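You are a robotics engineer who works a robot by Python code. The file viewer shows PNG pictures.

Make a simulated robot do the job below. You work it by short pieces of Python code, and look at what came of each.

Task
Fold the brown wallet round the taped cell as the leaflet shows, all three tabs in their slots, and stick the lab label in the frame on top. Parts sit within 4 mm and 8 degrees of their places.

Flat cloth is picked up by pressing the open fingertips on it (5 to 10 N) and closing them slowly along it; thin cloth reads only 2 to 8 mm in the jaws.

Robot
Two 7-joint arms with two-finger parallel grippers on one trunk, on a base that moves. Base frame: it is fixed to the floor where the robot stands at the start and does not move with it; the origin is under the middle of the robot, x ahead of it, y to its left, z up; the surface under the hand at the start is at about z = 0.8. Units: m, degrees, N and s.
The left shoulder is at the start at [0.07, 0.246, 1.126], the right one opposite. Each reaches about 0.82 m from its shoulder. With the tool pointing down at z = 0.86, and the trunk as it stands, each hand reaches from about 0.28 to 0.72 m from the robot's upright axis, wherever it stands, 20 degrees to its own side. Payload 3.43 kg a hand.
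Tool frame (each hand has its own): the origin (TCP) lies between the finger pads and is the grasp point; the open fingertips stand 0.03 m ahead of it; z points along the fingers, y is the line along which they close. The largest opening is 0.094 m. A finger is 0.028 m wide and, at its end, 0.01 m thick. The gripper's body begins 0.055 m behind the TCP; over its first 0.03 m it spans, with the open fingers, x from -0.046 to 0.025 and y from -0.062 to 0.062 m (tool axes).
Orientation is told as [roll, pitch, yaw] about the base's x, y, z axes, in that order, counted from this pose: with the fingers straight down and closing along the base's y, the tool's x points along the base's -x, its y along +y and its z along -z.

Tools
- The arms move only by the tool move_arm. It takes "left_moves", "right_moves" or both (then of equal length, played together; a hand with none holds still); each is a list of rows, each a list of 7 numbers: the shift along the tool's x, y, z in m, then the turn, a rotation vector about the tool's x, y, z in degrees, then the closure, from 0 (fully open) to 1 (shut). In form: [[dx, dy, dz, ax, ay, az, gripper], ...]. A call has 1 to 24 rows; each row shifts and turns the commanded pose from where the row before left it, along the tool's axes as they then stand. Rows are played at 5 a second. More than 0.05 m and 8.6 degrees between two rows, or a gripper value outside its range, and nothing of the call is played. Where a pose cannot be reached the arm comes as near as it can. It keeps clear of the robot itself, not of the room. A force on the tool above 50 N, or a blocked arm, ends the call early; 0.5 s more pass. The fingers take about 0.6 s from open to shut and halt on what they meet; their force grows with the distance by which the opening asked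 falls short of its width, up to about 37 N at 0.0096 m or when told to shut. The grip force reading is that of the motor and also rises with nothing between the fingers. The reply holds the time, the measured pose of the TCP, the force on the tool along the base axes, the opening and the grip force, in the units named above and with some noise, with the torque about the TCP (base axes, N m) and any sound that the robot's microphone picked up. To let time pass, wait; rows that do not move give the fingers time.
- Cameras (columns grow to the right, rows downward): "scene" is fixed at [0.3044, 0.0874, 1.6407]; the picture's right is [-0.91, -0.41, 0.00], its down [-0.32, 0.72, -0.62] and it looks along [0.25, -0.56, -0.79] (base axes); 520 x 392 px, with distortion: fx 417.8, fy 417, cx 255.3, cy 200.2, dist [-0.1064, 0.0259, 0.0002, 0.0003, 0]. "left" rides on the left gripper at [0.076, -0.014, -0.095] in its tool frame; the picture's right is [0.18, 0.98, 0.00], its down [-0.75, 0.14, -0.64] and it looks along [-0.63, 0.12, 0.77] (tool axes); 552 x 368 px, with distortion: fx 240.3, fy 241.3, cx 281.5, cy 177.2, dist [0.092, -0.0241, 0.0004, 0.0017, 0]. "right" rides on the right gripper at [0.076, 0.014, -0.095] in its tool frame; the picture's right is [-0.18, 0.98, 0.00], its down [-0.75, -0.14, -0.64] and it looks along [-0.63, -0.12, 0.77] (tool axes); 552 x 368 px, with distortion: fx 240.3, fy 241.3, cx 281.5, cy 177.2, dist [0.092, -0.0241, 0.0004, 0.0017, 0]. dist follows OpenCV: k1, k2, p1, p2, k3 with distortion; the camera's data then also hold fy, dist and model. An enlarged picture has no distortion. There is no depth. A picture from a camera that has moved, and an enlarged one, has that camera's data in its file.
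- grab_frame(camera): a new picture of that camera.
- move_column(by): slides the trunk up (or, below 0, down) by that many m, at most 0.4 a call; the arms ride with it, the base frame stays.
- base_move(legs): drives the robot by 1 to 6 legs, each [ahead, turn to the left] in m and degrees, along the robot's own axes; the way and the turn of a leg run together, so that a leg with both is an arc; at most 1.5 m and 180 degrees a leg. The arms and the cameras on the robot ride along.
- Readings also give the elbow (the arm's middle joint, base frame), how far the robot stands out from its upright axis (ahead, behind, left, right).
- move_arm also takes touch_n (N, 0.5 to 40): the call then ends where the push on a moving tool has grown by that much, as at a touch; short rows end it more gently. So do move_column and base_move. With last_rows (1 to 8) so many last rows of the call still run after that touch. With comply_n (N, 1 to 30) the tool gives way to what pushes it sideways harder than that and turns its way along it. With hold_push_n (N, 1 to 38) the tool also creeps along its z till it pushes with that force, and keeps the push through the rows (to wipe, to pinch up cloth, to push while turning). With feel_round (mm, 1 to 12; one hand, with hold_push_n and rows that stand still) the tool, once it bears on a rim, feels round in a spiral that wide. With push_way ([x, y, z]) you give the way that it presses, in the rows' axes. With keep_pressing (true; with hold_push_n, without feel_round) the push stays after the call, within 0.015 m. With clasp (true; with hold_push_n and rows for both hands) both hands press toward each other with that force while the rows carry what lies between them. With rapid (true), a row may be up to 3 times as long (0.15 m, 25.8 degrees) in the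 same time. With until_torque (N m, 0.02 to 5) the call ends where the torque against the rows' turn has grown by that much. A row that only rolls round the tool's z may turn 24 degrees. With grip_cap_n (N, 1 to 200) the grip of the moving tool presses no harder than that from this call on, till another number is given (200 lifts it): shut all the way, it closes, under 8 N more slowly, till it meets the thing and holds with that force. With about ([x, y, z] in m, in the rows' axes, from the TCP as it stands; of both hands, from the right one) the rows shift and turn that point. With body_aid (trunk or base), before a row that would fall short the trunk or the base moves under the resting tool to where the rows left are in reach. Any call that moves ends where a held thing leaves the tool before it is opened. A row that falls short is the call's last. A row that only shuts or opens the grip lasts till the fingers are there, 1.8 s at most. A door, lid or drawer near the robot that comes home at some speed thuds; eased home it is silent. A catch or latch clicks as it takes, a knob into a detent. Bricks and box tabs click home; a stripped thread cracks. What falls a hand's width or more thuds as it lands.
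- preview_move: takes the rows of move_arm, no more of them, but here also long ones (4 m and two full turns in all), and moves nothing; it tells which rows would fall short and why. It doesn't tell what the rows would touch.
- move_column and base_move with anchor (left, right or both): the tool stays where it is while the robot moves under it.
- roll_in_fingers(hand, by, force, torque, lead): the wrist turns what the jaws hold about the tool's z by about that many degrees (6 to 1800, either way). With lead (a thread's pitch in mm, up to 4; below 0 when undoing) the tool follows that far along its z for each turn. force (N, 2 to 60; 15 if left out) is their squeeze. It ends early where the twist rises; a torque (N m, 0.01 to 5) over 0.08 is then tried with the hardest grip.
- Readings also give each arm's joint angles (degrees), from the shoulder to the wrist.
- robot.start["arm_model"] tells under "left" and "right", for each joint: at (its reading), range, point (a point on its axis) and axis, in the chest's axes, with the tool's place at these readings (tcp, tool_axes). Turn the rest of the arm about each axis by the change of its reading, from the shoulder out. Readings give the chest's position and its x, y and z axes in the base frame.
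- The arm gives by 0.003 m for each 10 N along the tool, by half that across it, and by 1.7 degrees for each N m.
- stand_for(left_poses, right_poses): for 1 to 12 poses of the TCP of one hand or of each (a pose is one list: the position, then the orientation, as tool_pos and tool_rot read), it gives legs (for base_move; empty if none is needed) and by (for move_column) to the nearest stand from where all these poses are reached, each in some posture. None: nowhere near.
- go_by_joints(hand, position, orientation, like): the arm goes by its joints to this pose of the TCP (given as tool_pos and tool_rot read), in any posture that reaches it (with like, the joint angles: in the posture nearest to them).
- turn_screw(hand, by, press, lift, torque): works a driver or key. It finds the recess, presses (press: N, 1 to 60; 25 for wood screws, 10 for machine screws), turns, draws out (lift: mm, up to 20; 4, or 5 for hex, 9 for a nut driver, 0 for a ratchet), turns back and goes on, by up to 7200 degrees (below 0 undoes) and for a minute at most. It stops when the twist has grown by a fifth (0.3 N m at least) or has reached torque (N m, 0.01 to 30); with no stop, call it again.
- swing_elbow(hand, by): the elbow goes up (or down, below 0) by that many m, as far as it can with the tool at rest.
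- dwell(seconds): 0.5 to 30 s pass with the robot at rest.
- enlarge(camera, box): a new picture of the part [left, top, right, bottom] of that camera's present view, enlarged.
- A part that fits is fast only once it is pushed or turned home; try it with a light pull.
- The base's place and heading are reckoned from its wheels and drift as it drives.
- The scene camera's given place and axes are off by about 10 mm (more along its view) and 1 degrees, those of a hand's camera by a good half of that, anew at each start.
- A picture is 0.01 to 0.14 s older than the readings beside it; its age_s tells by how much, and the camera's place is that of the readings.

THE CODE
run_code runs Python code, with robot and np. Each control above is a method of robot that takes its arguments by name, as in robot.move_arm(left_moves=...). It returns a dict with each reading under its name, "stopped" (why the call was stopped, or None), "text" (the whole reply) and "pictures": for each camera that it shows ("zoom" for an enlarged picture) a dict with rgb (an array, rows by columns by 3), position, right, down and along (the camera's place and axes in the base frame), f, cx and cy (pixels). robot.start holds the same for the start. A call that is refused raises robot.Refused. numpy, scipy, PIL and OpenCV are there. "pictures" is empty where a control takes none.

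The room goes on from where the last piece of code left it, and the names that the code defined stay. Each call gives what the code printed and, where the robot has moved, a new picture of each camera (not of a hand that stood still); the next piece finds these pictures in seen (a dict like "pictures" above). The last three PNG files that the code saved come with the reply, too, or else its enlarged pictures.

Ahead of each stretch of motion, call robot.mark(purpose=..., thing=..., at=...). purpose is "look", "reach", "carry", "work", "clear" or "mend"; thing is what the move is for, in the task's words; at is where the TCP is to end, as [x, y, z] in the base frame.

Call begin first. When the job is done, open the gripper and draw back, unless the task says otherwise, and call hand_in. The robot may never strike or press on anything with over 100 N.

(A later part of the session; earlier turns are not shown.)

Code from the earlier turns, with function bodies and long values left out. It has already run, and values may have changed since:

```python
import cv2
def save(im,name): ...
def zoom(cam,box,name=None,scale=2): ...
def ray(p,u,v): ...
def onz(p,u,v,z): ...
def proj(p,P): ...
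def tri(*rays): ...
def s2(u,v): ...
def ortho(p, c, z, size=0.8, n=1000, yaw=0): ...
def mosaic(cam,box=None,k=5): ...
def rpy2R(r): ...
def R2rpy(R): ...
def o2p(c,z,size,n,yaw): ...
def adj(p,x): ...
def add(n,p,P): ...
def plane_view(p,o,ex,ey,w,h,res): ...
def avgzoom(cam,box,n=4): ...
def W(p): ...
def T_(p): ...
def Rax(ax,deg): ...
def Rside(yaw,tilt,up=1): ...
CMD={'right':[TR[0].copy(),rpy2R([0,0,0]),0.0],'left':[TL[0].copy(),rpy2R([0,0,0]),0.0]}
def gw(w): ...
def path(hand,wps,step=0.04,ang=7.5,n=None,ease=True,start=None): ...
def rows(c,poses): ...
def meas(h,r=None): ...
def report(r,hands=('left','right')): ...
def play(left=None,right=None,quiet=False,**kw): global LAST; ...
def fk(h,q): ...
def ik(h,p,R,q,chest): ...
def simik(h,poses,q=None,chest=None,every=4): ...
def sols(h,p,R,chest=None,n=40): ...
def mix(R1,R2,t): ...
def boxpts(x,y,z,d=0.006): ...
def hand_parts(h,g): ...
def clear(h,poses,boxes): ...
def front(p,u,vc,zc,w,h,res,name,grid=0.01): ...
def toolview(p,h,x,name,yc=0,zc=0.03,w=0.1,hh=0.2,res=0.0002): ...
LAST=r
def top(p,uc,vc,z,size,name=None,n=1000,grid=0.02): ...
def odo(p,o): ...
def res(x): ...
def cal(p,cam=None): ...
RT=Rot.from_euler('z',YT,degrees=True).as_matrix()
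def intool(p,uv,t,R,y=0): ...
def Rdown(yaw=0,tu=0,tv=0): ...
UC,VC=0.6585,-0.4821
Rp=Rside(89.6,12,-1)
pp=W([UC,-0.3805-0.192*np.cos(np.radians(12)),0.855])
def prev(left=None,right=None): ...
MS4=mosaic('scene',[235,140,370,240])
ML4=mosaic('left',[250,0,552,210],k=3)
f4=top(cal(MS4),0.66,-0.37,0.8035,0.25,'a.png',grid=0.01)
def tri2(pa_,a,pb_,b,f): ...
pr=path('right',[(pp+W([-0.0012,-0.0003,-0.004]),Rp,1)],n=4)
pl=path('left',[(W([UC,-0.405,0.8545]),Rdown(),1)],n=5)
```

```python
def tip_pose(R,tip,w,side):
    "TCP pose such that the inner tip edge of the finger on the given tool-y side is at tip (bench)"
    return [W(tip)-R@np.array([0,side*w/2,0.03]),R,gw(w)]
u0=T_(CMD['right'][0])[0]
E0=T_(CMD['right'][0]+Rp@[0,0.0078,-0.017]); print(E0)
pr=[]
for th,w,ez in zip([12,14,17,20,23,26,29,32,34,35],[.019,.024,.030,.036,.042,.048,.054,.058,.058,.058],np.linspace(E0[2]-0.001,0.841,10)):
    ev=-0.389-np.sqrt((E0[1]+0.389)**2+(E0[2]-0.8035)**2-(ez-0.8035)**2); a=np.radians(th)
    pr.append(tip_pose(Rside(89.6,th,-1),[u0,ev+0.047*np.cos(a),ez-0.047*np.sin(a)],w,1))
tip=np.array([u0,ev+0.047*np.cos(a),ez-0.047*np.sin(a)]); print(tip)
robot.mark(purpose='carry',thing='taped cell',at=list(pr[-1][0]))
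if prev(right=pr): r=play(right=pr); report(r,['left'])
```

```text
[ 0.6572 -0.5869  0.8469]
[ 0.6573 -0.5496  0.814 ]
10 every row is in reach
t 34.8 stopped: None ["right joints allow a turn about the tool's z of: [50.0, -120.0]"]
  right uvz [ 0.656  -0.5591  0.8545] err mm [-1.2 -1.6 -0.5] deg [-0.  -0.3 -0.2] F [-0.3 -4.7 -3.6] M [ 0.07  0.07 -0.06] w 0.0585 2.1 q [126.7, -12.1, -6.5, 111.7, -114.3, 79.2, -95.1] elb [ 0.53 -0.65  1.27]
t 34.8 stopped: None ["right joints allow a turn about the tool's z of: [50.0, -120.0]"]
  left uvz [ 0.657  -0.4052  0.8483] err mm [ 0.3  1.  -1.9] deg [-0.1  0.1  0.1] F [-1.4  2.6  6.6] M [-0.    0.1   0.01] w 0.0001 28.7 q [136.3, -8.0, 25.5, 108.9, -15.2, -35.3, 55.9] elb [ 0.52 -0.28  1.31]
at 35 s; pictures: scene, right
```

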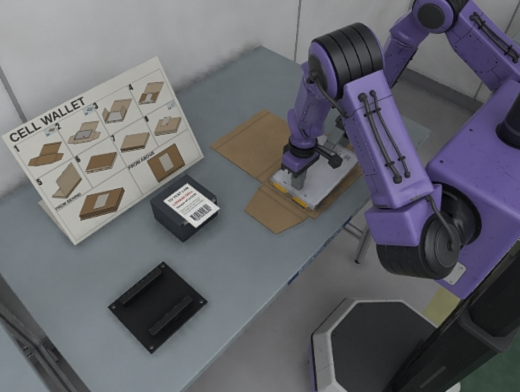

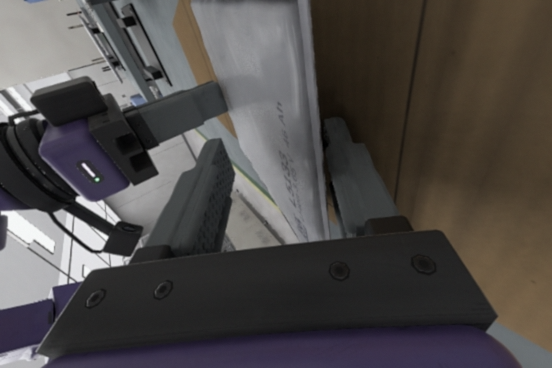

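```python
pr=[]
for v,th in zip([-.553,-.559,-.565,-.571,-.577,-.582,-.587,-.591,-.595,-.600,-.607],np.linspace(36,50,11)):
    pr.append(tip_pose(Rside(89.8,th,-1),[u0+0.001,v,0.8055+0.0095*np.cos(np.radians(th))],0.058,1))
robot.mark(purpose='clear',thing='taped cell',at=list(pr[-1][0]))
if prev(right=pr): r=play(right=pr); report(r,['left'])
MS5=mosaic('scene',[235,125,380,240]); MR5=mosaic('right',[130,0,552,260],k=3)
top(cal(MS5),0.66,-0.48,0.8035,0.3,'a.png',grid=0.01);f5=top(cal(MR5),0.66,-0.6,0.8035,0.25,'b.png',grid=0.01);
```

```text
11 every row is in reach
t 37.5 stopped: None ["right joints allow a turn about the tool's z of: [50.0, -130.0]"]
  right uvz [ 0.6558 -0.6048  0.854 ] err mm [-2.5 -0.8  0.8] deg [-0.  -0.2 -0.1] F [0.3 0.2 0.1] M [ 0.02 -0.    0.  ] w 0.0579 0.1 q [133.2, -9.8, -6.7, 114.4, -120.4, 62.8, -82.9] elb [ 0.52 -0.67  1.3 ]
t 37.5 stopped: None ["right joints allow a turn about the tool's z of: [50.0, -130.0]"]
  left uvz [ 0.6555 -0.4058  0.844 ] err mm [-1.2  0.4 -6.2] deg [-0.2 -0.   0.1] F [-0.2  0.8  8.1] M [0.03 0.13 0.  ] w 0.0001 29.0 q [135.7, -8.4, 25.3, 108.5, -15.4, -34.7, 55.8] elb [ 0.52 -0.28  1.31]
at 38 s; pictures: scene, right, left, a.png, b.png
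```

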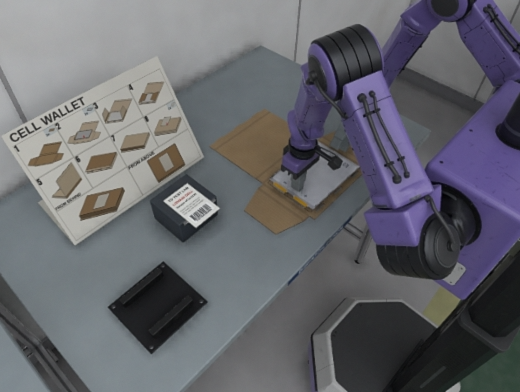

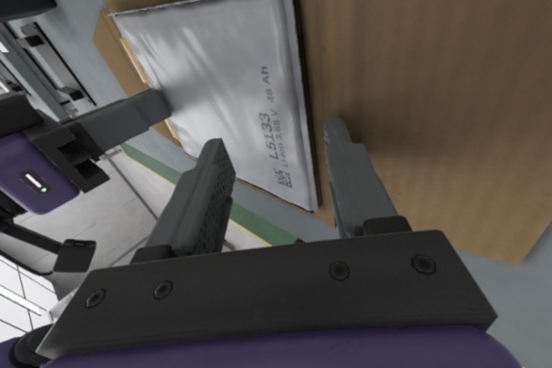

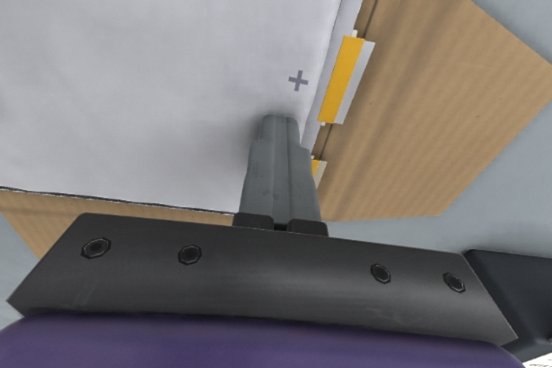

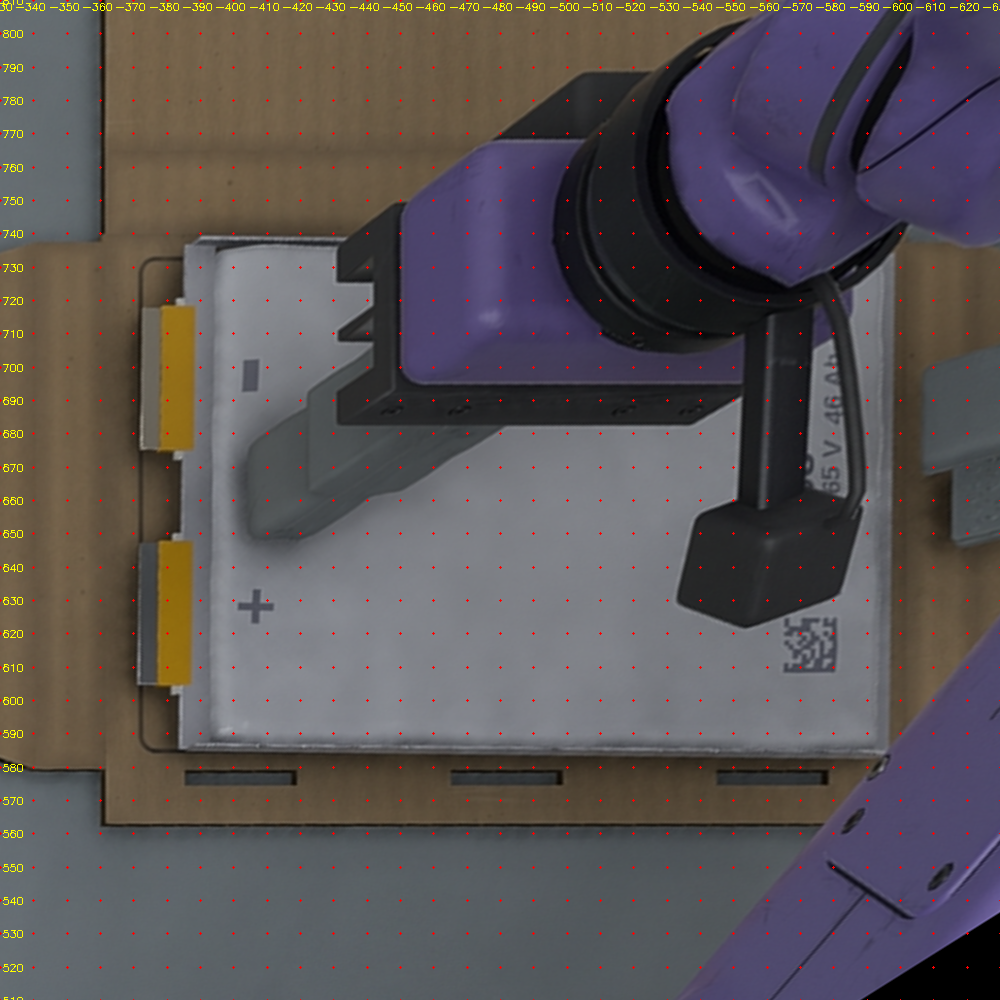

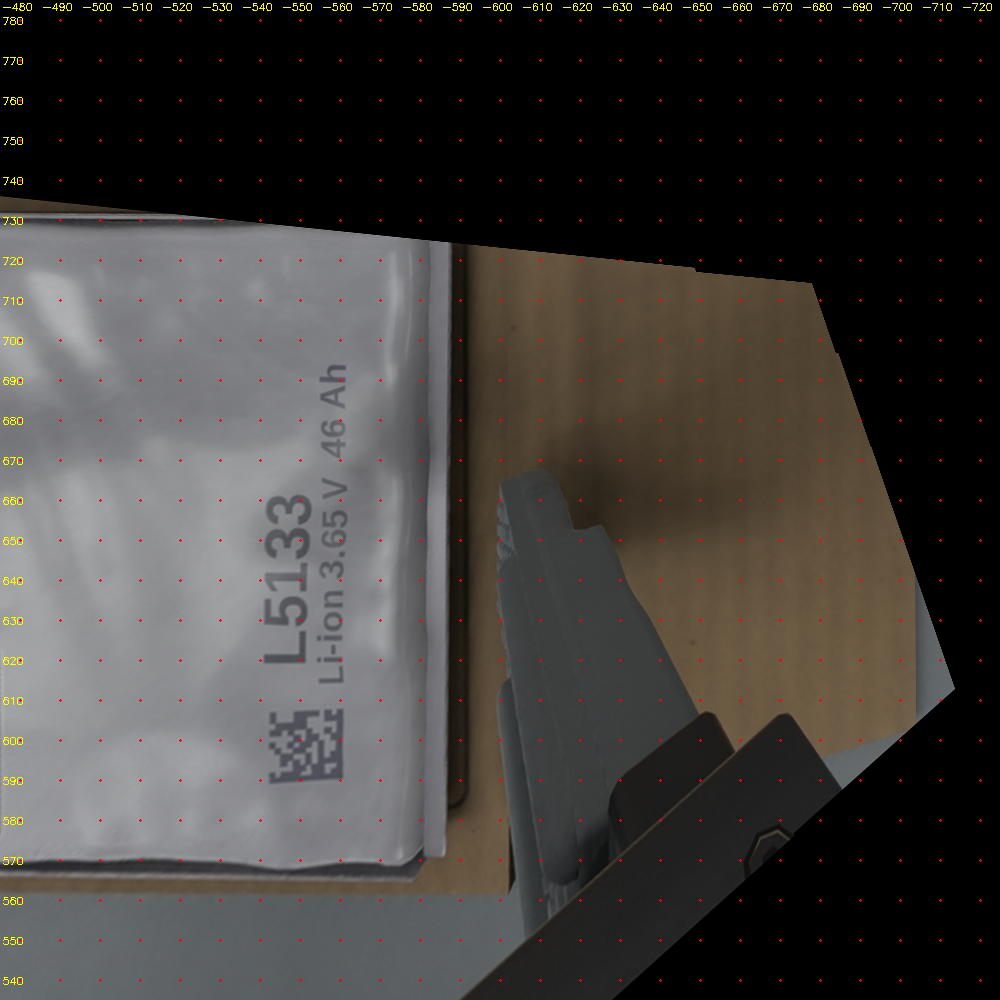

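```python
Rf=Rside(90,87,-1)
pr=path('right',[tip_pose(Rside(90,62,-1),[UC,-0.655,0.822],0.07,1),tip_pose(Rside(90,80,-1),[UC,-0.703,0.817],0.088,1),tip_pose(Rf,[UC,-0.7095,0.806],0.09,1)],step=0.025)
robot.mark(purpose='reach',thing='right side flap of the wallet',at=list(pr[-1][0]))
if prev(right=pr):
    r=play(right=pr)
    pr=[tip_pose(Rf,[UC,-0.7095,z],0.09,1) for z in np.arange(0.8045,0.7965,-0.001)]
    r=play(right=pr,touch_n=2)
zoom('right',[310,70,430,150],'a.png');
```

```text
7 every row is in reach
t 41.0 stopped: None ["right joints allow a turn about the tool's z of: [0.0, -150.0]"]
  right uvz [ 0.6581 -0.6657  0.8384] err mm [-0.4  0.5  0.1] deg [-0.1 -0.3 -0.2] F [ 0.2 -0.9  0.6] M [-0.    0.01 -0.02] w 0.0902 0.1 q [139.2, -16.4, -1.4, 115.6, -150.2, 31.3, -34.1] elb [ 0.49 -0.63  1.31]
t 42.9 stopped: stopped in row 7 (right hand): the force on the tool changed by as much as was asked; the commanded pose now lies on the row's line, as far along as the tool got ["right joints allow a turn about the tool's z of: [0.0, -150.0]", "stopped in row 7 (right hand): the force on the tool changed by as much as was asked; the commanded pose now lies on the row's line, as far along as the tool got"]
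  right uvz [ 0.6581 -0.6652  0.8337] err mm [0. 0. 0.] deg [0. 0. 0.] F [-1.3  0.9  0.8] M [-0.05  0.05 -0.04] w 0.0901 0.1 q [138.2, -16.6, -1.5, 115.1, -149.8, 30.9, -33.9] elb [ 0.5  -0.63  1.31]
at 43 s; pictures: scene, right, a.png
```

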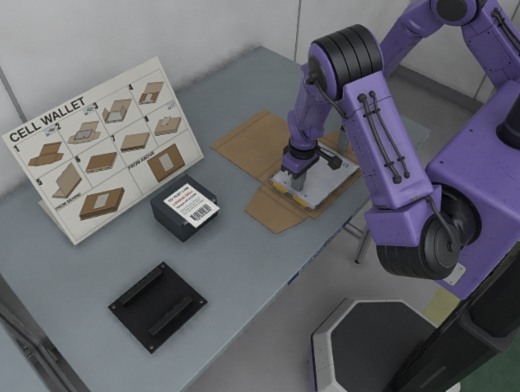

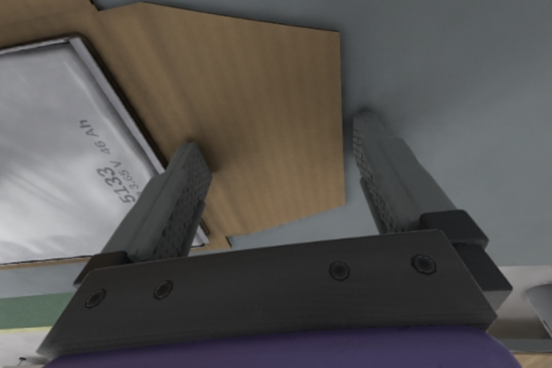

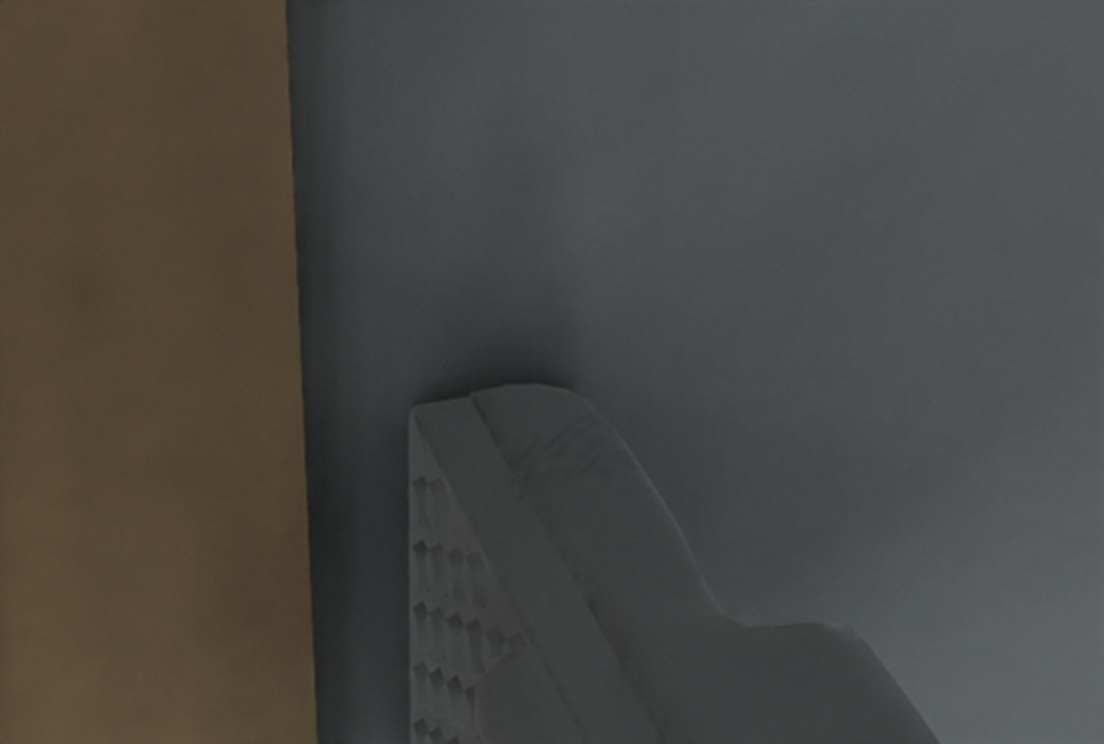

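```python
def tipof(h,side,r=None):
    r=r or LAST; t,R=meas(h,r); return T_(t+R@[0,side*r[h+'_gripper_width']/2,0.03])
def rel(h,ds,g=None):
    c=CMD[h]; return [[c[0]+W(d),c[1],c[2] if g is None else g] for d in ds]
print(tipof('right',1))
robot.mark(purpose='work',thing='right side flap of the wallet',at=list(W([UC,-0.56,0.87])))
r=play(right=rel('right',[[0,0.003,-0.0003],[0,0.0055,-0.0005],[0,0.0072,-0.0005],[0,0.0072,-0.0005],[0,0.0072,-0.0005]])); print(tipof('right',1))
zoom('right',[310,70,430,150],'a.png');
```

```text
[ 0.658  -0.7088  0.8016]
t 43.9 stopped: None ["right joints allow a turn about the tool's z of: [0.0, -150.0]"]
  right uvz [ 0.6587 -0.6603  0.8314] err mm [ 0.6 -2.3 -1.8] deg [-0.1  0.   0.1] F [-1.  -3.2 -0.7] M [-0.11  0.02 -0.03] w 0.0904 1.8 q [138.5, -16.9, -0.4, 115.1, -151.0, 30.3, -31.7] elb [ 0.49 -0.63  1.31]
[ 0.6587 -0.7041  0.7994]
at 44 s; pictures: scene, right, a.png
```

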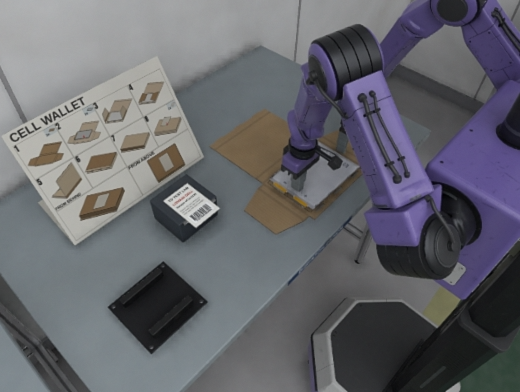

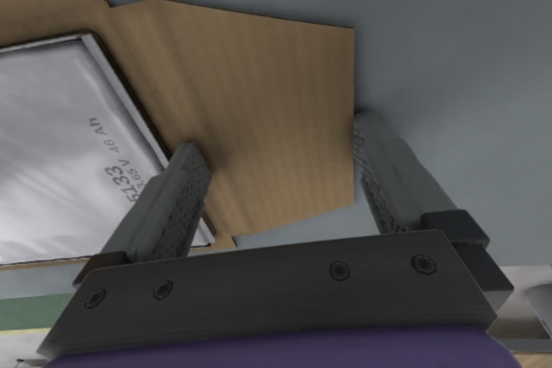

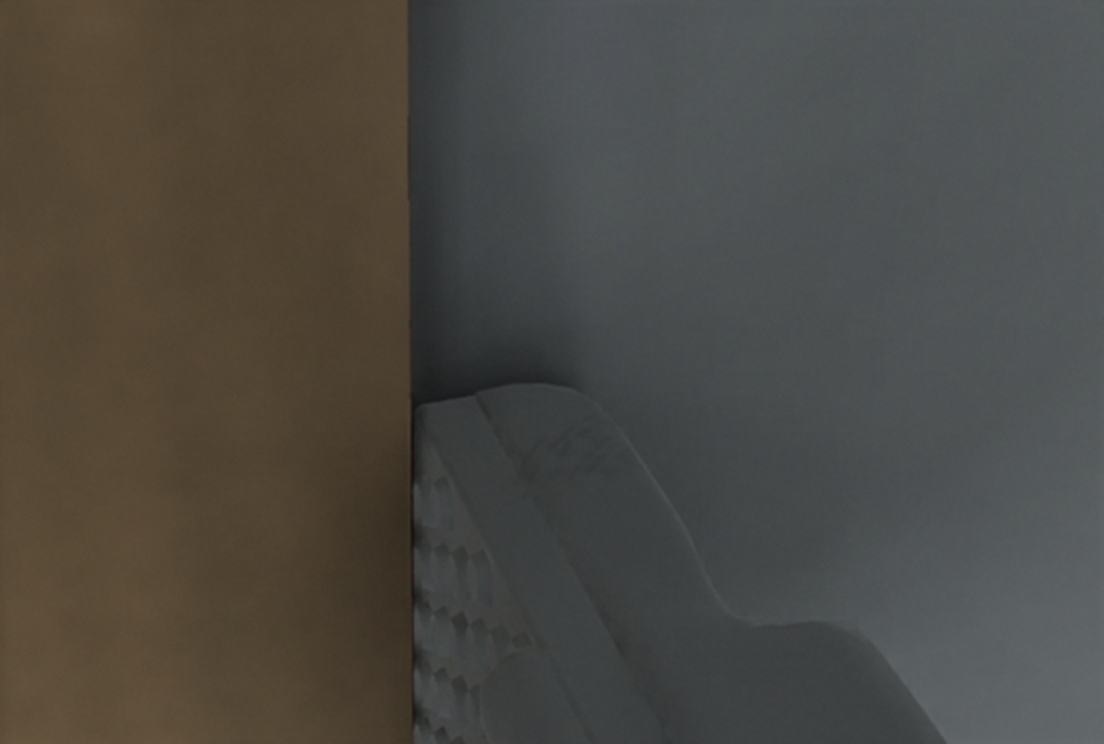

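```python
al=np.radians([2,5,8.5,12,15.5,19,22,24])
ds=[[0,0.101*(1-np.cos(a))-0.002*np.sin(a),0.101*np.sin(a)] for a in al]
way=CMD['right'][1].T@W([0,1,-0.15]); way/=np.linalg.norm(way)
r=play(right=rel('right',ds),hold_push_n=3.5,push_way=[float(x) for x in way]); print(tipof('right',1)); report(r,['left'])
zoom('right',[230,0,470,160],'a.png');zoom('scene',[300,110,380,170],'b.png');
```

```text
t 46.0 stopped: None ["right joints allow a turn about the tool's z of: [0.0, -150.0]"]
  right uvz [ 0.6585 -0.6513  0.8737] err mm [0. 0. 0.] deg [0. 0. 0.] F [-0.1 -0.1  0.4] M [-0.04 -0.   -0.01] w 0.0901 0.0 q [146.0, -17.0, 1.3, 116.9, -156.7, 35.9, -28.4] elb [ 0.47 -0.62  1.34]
[ 0.6586 -0.6948  0.8415]
t 46.0 stopped: None ["right joints allow a turn about the tool's z of: [0.0, -150.0]"]
  left uvz [ 0.6555 -0.4058  0.844 ] err mm [-1.2  0.4 -6.2] deg [-0.2  0.1  0.1] F [0.1 0.6 7.7] M [-0.03  0.11 -0.02] w 0.0001 29.0 q [135.6, -8.4, 25.3, 108.5, -15.4, -34.7, 55.8] elb [ 0.52 -0.28  1.31]
at 46 s; pictures: scene, right, a.png, b.png
```

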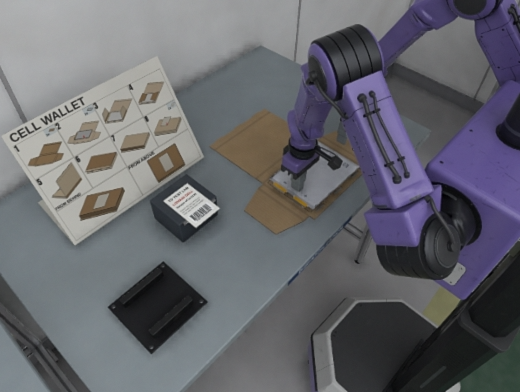

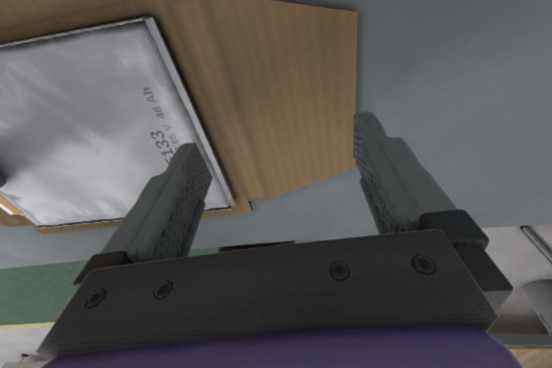

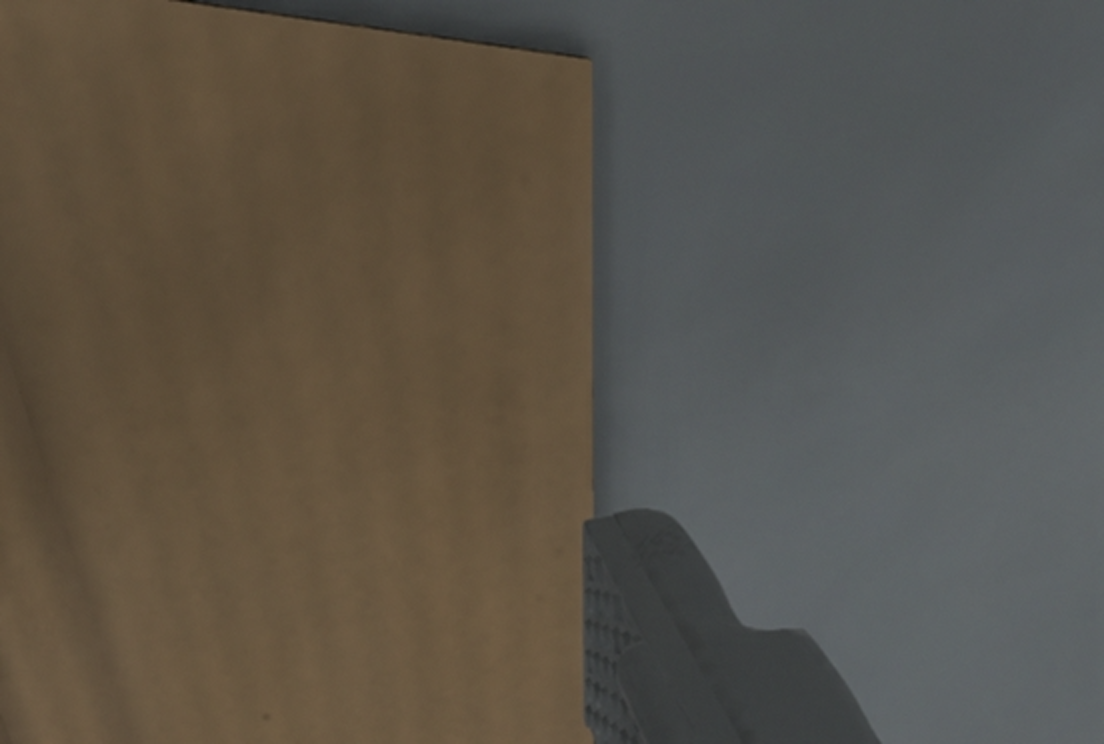

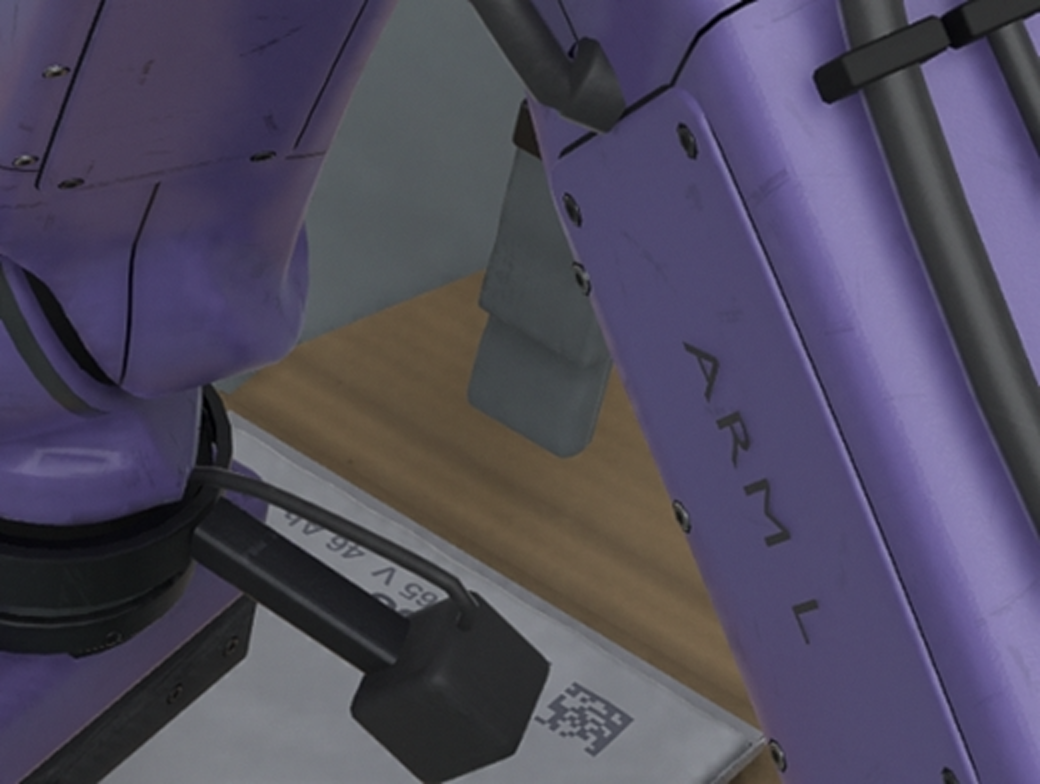

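```python
def onpl(p,uv,ax,val):
    o,d=ray(p,*uv); o,d=T_(o),T_(d); return o+d*(val-o[ax])/d[ax]
Z=avgzoom('right',[230,0,470,160]); Z=cal(Z)
print(onpl(Z,s2(592,60),0,0.7125),onpl(Z,s2(592,60),2,0.8035))
MR6=mosaic('right',[150,0,420,230],k=3); f6=top(cal(MR6),0.66,-0.64,0.8035,0.25,'b.png',grid=0.01); print(T_(cal(MR6)['position'])); print(r['text'])
```

```text
[ 0.7125 -0.7021  0.7997] [ 0.7131 -0.7014  0.8035]
[ 0.7375 -0.6723  0.9664]
clock: 46.0
left_tool_pos: [0.4848, -0.5994, 0.844]
left_tool_rot: [-0.1, 0.0, -19.2]
left_contact_force: [0.3, 0.5, 7.7]
left_still pressing with: 7
left_torque: [0.01, 0.11, -0.02]
left_gripper_width: 0.0001
left_grasp_force: 29.0
left_joint angles: [135.6, -8.4, 25.3, 108.5, -15.4, -34.7, 55.8]
left_elbow: [0.3984, -0.4322, 1.3081]
right_tool_pos: [0.4066, -0.8322, 0.8737]
right_tool_rot: [-2.9, 0.4, 160.6]
right_contact_force: [-0.1, -0.1, 0.4]
right_torque: [-0.04, 0.01, -0.01]
right_gripper_width: 0.0901
right_grasp_force: 0.0
right_joint angles: [146.0, -17.0, 1.3, 116.9, -156.7, 35.9, -28.4]
right_elbow: [0.2363, -0.7443, 1.3384]
right joints allow a turn about the tool's z of: [0.0, -150.0]
trunk travel left (down, up): [-0.705, 0.135]
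robot x, y, heading: [0.0581, -0.5066, -20.7]
stands out: [0.544, 0.272, 0.309, 0.314]
chest position: [0.0591, -0.5052, 1.1249]
chest axes: [[0.9347, -0.3554, 0.0007], [0.3554, 0.9347, 0.0], [-0.0006, 0.0003, 1.0]]
at 46 s; pictures: b.png
```

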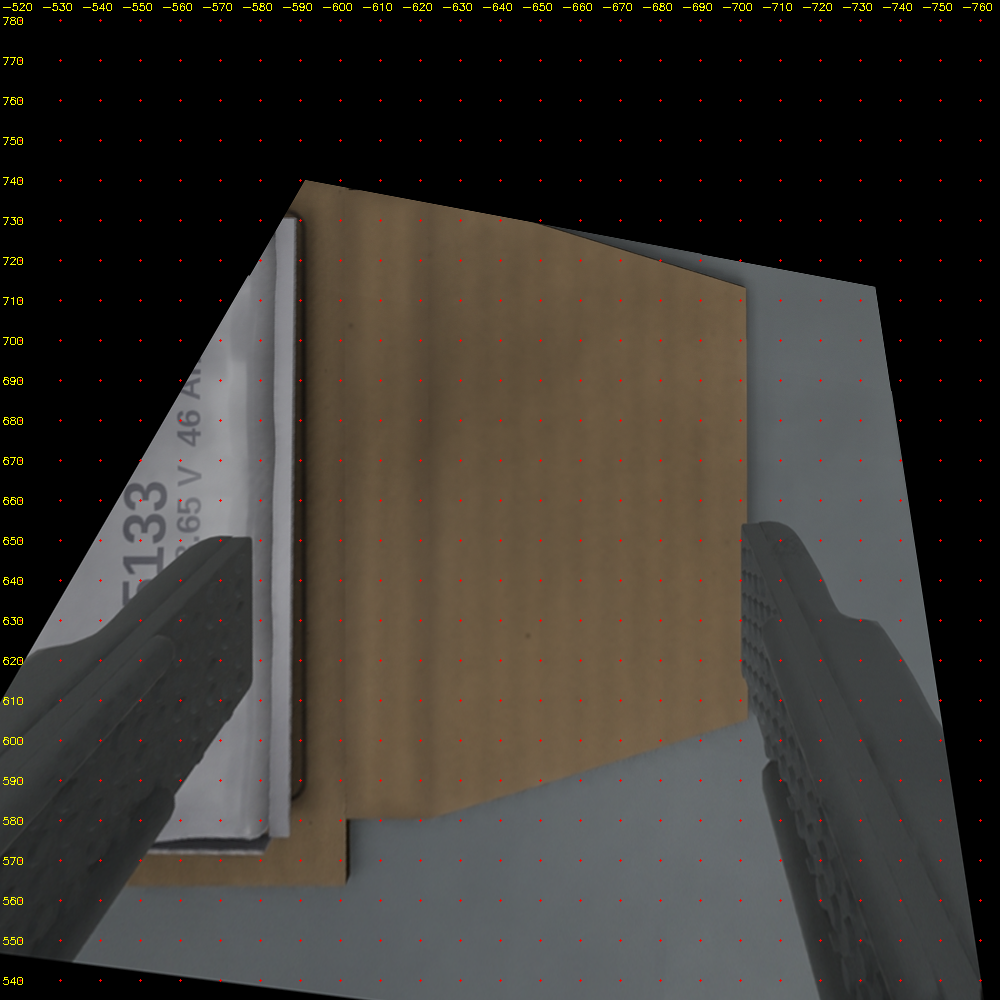

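```python
def Bax(ax,deg): return Rax(W(ax),deg)
Rf=Rside(91,87,-1)
pr=path('right',[tip_pose(Rf,[UC,-0.7075,0.812],0.09,1),tip_pose(Rf,[UC,-0.7075,0.7998],0.09,1)],step=0.014)
robot.mark(purpose='mend',thing='right side flap of the wallet',at=list(pr[-1][0]))
r=play(right=pr+[pr[-1]]*2); print(tipof('right',1))
```

```text
t 47.4 stopped: None ["right joints allow a turn about the tool's z of: [10.0, -150.0]"]
  right uvz [ 0.6576 -0.6656  0.8324] err mm [-0.2 -1.4  0.3] deg [-0.   0.3  0.1] F [-0.1 -0.1  3. ] M [-0.15 -0.05 -0.08] w 0.0901 0.1 q [138.2, -14.4, -0.4, 114.8, -154.9, 30.3, -31.0] elb [ 0.5  -0.64  1.31]
[ 0.6582 -0.709   0.8001]
at 47 s; pictures: scene, right
```

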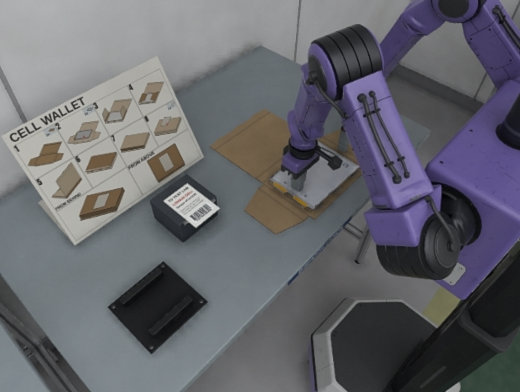

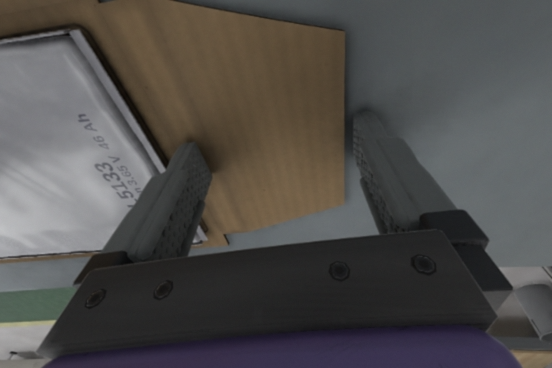

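```python
robot.mark(purpose='work',thing='right side flap of the wallet',at=list(W([UC,-0.56,0.87])))
r=play(right=rel('right',[[0,0.003,0],[0,0.0055,0],[0,0.007,0],[0,0.007,0],[0,0.007,0]])); print(tipof('right',1))
def lift_rows(h,side,inw,spec,L=0.101,cx=0.014,twax=(0,1,0)):
    "spec: (alpha, twist, yaw, lean); pivots on the tip corner at tool x=cx"
    c=CMD[h]; q=np.array([cx,side*(1-c[2])*0.047,0.03]); P=c[0]+c[1]@q; out=[]; inw=np.array(inw,float)
    for a,tw,yw,ln in spec:
        a=np.radians(a); R=Bax(np.cross(inw,[0,0,1]),ln)@Bax([0,0,1],yw)@Bax(twax,tw)@c[1]
        out.append([P+W(inw*(L*(1-np.cos(a))-0.002*np.sin(a))+[0,0,L*np.sin(a)])-R@q,R,c[2]])
    return out
pr=lift_rows('right',1,[0,1,0],[(1.5,-3,0,0),(3,-8,0,0),(5,-14,0,0),(7.5,-19,0,0),(11,-20,0,0),(15,-20,0,0),(19,-20,0,0),(23,-20,0,0),(25,-20,0,0)])
prev(right=pr); print(RT.T@pr[-1][1])
zoom('right',[310,70,430,150],'a.png');
```

```text
t 48.5 stopped: None ["right joints allow a turn about the tool's z of: [10.0, -150.0]"]
  right uvz [ 0.6576 -0.6592  0.8324] err mm [-0.1 -2.   0.3] deg [-0.3  0.3 -0. ] F [-0.  -3.8  3.1] M [-0.26 -0.03 -0.09] w 0.0903 1.7 q [138.4, -15.6, 0.2, 114.8, -154.3, 30.3, -30.2] elb [ 0.5  -0.63  1.31]
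[ 0.6582 -0.7028  0.8003]
9 every row is in reach
[[ 0.9395  0.0343  0.3407]
 [ 0.0175 -0.9985  0.0523]
 [ 0.342  -0.0432 -0.9387]]
at 49 s; pictures: scene, right, a.png
```

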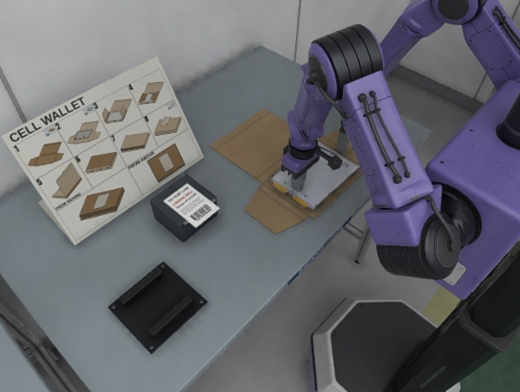

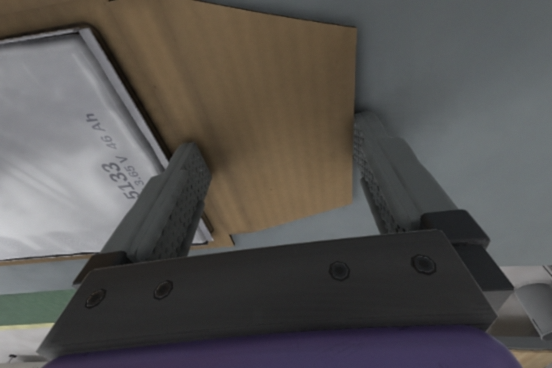

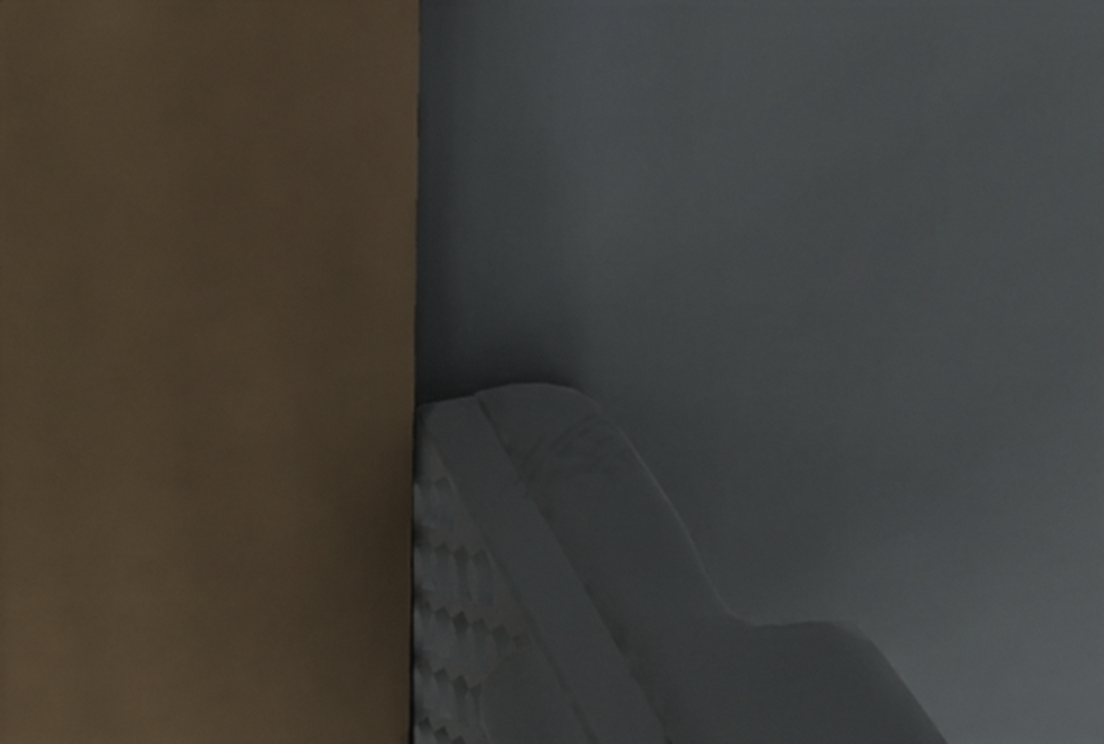

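```python
pr=lift_rows('right',1,[0,1,0],[(0.5,0,0,0),(1.5,-3,0,0),(3,-8,0,0),(5,-14,0,0),(7.5,-19,0,0),(11,-20,-2,0),(15,-20,-3,0),(19,-20,-4,0),(23,-20,-4,0),(25,-20,-4,0)])
way=CMD['right'][1].T@W([0,1,-0.1]); way/=np.linalg.norm(way)
r=play(right=pr,hold_push_n=4,push_way=[float(x) for x in way],keep_pressing=True); print(tipof('right',1),T_(CMD['right'][0]-pr[-1][0])); report(r,['left']); print([l for l in r['text'].split('\n') if 'press' in l])
zoom('right',[230,0,470,160],'a.png');
```

```text
t 51.0 stopped: None ["right joints allow a turn about the tool's z of: [240.0, -170.0]"]
  right uvz [ 0.6512 -0.6526  0.8678] err mm [0. 0. 0.] deg [0. 0. 0.] F [ 1.9 -2.1  0.9] M [-0.07 -0.07  0.07] w 0.0901 1.2 q [149.0, -4.3, 9.5, 131.6, -138.7, -4.5, -28.3] elb [ 0.46 -0.69  1.36]
[ 0.6598 -0.6967  0.8376] [ 0.0006 -0.0057 -0.    ]
t 51.0 stopped: None ["right joints allow a turn about the tool's z of: [240.0, -170.0]"]
  left uvz [ 0.6555 -0.4056  0.844 ] err mm [-1.1  0.6 -6.2] deg [0. 0. 0.] F [0.3 1.7 7.4] M [ 0.02  0.07 -0.05] w 0.0001 28.9 q [135.6, -8.4, 25.3, 108.5, -15.3, -34.7, 55.7] elb [ 0.52 -0.28  1.31]
['left_still pressing with: 7', 'right_still pressing with: 4']
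at 51 s; pictures: scene, right, a.png
```

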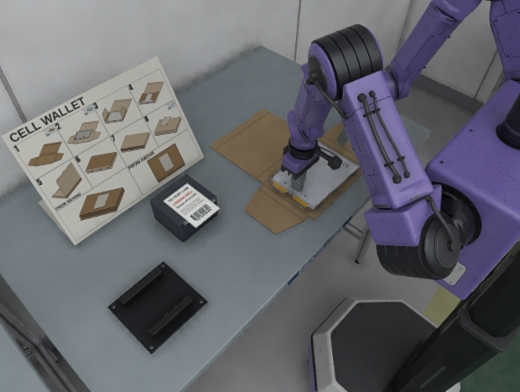

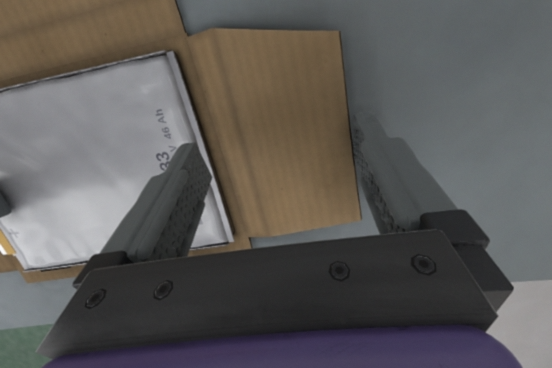

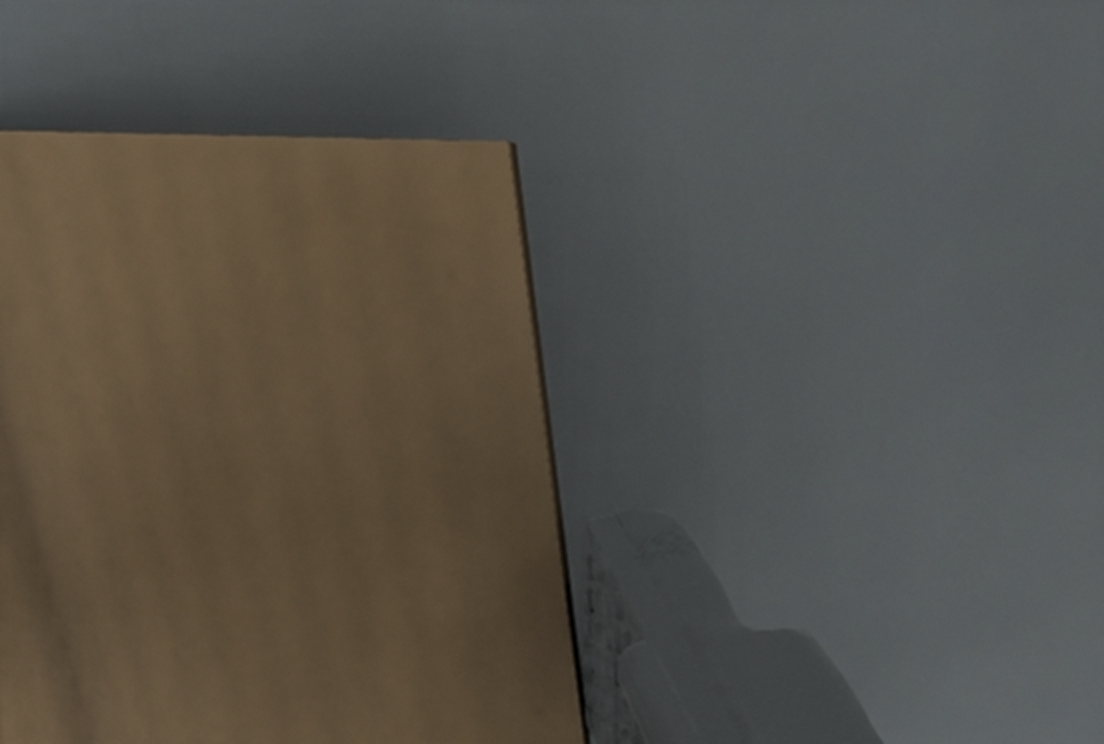

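```python
def side(p,u,vc,zc,w,h,res,name=None):
    "view on the plane u=const as seen from the robot (left = +v), 1 cm dots"
    im=plane_view(p,W([u,vc,zc]),W([0,-1,0]),np.array([0,0,-1.]),w,h,res).copy()
    vs=np.arange(np.ceil((vc-w/2)/.01)*.01,vc+w/2,.01); zs=np.arange(np.ceil((zc-h/2)/.01)*.01,zc+h/2,.01)
    for v in vs:
        x=int(round((vc+w/2-v)/res)); cv2.putText(im,'%d'%round(v*1000),(x-16,10),0,0.35,(255,255,0))
        for z in zs: cv2.circle(im,(x,int(round((zc+h/2-z)/res))),1,(255,0,0),-1)
    for z in zs: cv2.putText(im,'%d'%round(z*1000),(2,int(round((zc+h/2-z)/res))+4),0,0.35,(255,255,0))
    if name: save(im,name)
    return im
Z=cal(avgzoom('right',[130,15,475,245],2)); save(cv2.resize(Z['rgb'],None,fx=2,fy=2,interpolation=cv2.INTER_CUBIC),'a.png')
p=cal(seen['right'],'right')
print(onpl(p,(339,31),0,0.7125),onpl(p,(361,219),0,0.604),onpl(p,(252,237),0,0.579),onpl(p,(275,236),0,0.579))
MR7=mosaic('right',[220,120,420,250],k=3); side(cal(MR7),0.604,-0.66,0.83,0.16,0.1,0.00016,'b.png');
```

```text
[ 0.7125 -0.6927  0.842 ] [ 0.604  -0.6938  0.8349] [ 0.579  -0.6034  0.8006] [ 0.579  -0.6251  0.8037]
at 51 s; pictures: a.png, b.png
```

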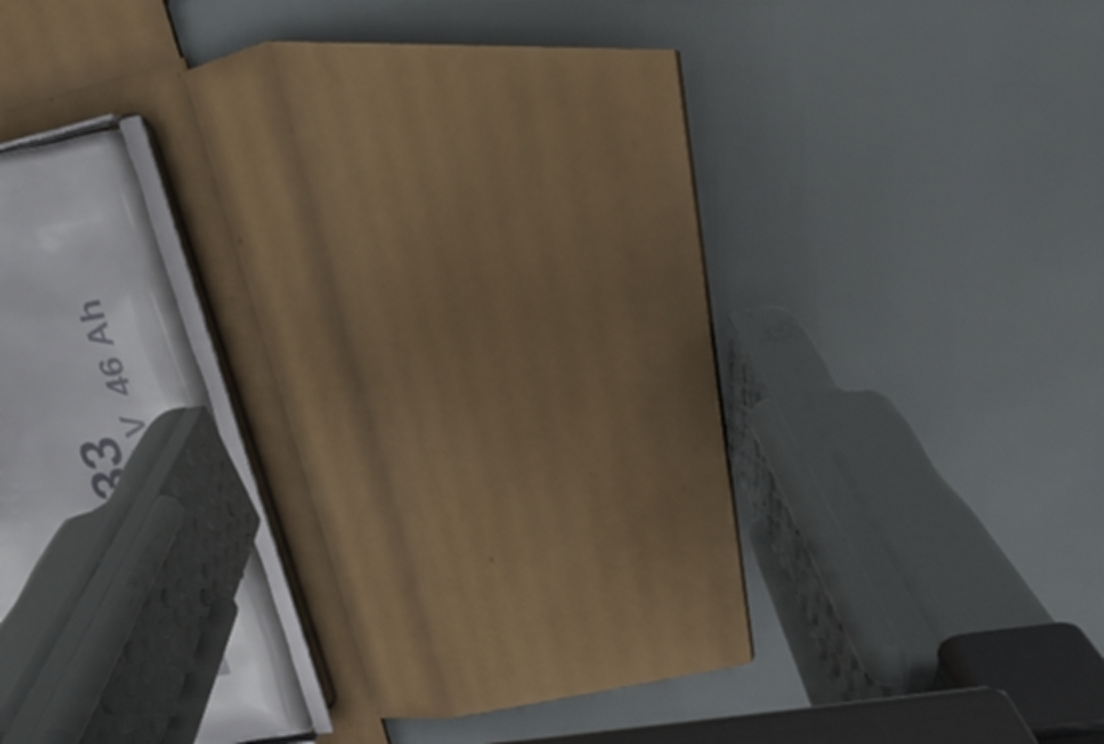

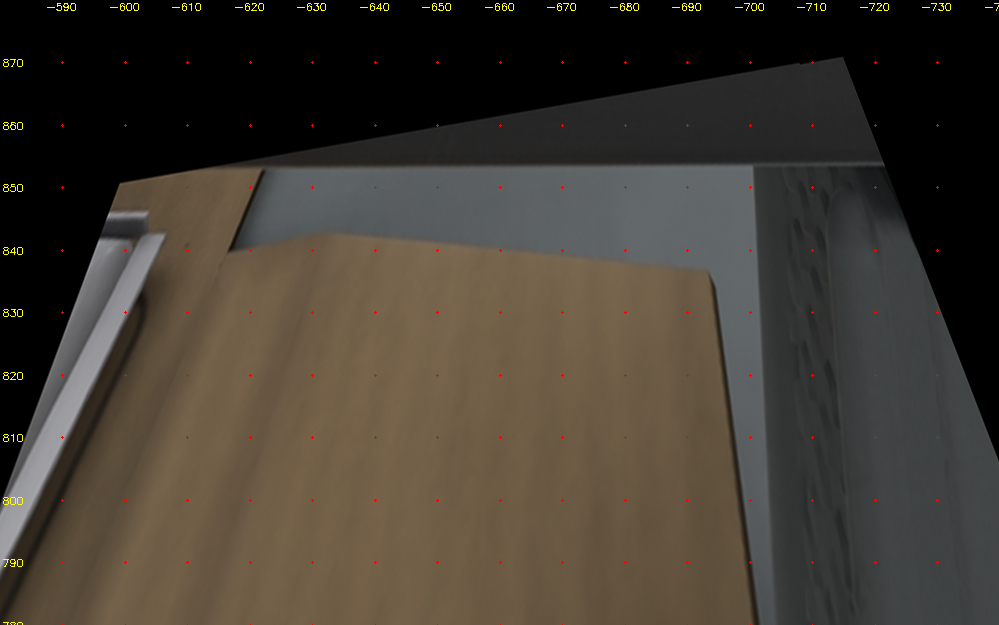

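```python
c=CMD['right']; q=np.array([-0.014,0.045,0.027]); P=T_(c[0]+c[1]@q); H1=np.array([P[0],-0.6024,0.8035]); rad=np.linalg.norm(P-H1); a0=np.degrees(np.arctan2(P[2]-H1[2],H1[1]-P[1])); print(P,rad,a0)
pr=[]
for a,ln,dr in [(a0+1.5,0,0),(24,2,0),(28,6,0),(32,10,.0003),(36,14,.0006),(40,18,.001),(44,22,.002),(48,25,.004),(52,26,.007)]:
    R=Bax([1,0,0],ln)@c[1]; A=np.radians(a); pr.append([W(H1+(rad-dr)*np.array([0,-np.cos(A),np.sin(A)]))-R@q,R,c[2]])
way=c[1].T@W([0,1,-0.35]); way/=np.linalg.norm(way)
if prev(right=pr):
    r=play(right=pr,hold_push_n=3,push_way=[float(x) for x in way]); print(tipof('right',1),T_(CMD['right'][0]-pr[-1][0])); report(r,['left'])
    zoom('right',[130,15,475,245],'a.png');
```

```text
[ 0.6457 -0.696   0.8356] 0.09895711729715242 18.931033313440423
9 every row is in reach
t 53.6 stopped: None ["right joints allow a turn about the tool's z of: [260.0, -150.0]"]
  right uvz [ 0.6512 -0.6316  0.9237] err mm [0. 0. 0.] deg [0. 0. 0.] F [ 0.2 -0.3  0.2] M [-0.03 -0.01  0.02] w 0.0897 0.2 q [154.8, 25.1, 7.4, 133.6, -146.1, 6.9, -39.0] elb [ 0.42 -0.83  1.35]
[ 0.6597 -0.6578  0.8773] [-0.0001  0.0026 -0.0002]
t 53.6 stopped: None ["right joints allow a turn about the tool's z of: [260.0, -150.0]"]
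  left uvz [ 0.6555 -0.4056  0.844 ] err mm [-1.1  0.6 -6.2] deg [0. 0. 0.] F [-0.5  1.4  6.9] M [ 0.02  0.06 -0.05] w 0.0001 28.5 q [135.7, -8.4, 25.3, 108.5, -15.3, -34.7, 55.7] elb [ 0.52 -0.28  1.31]
at 54 s; pictures: scene, right, a.png
```

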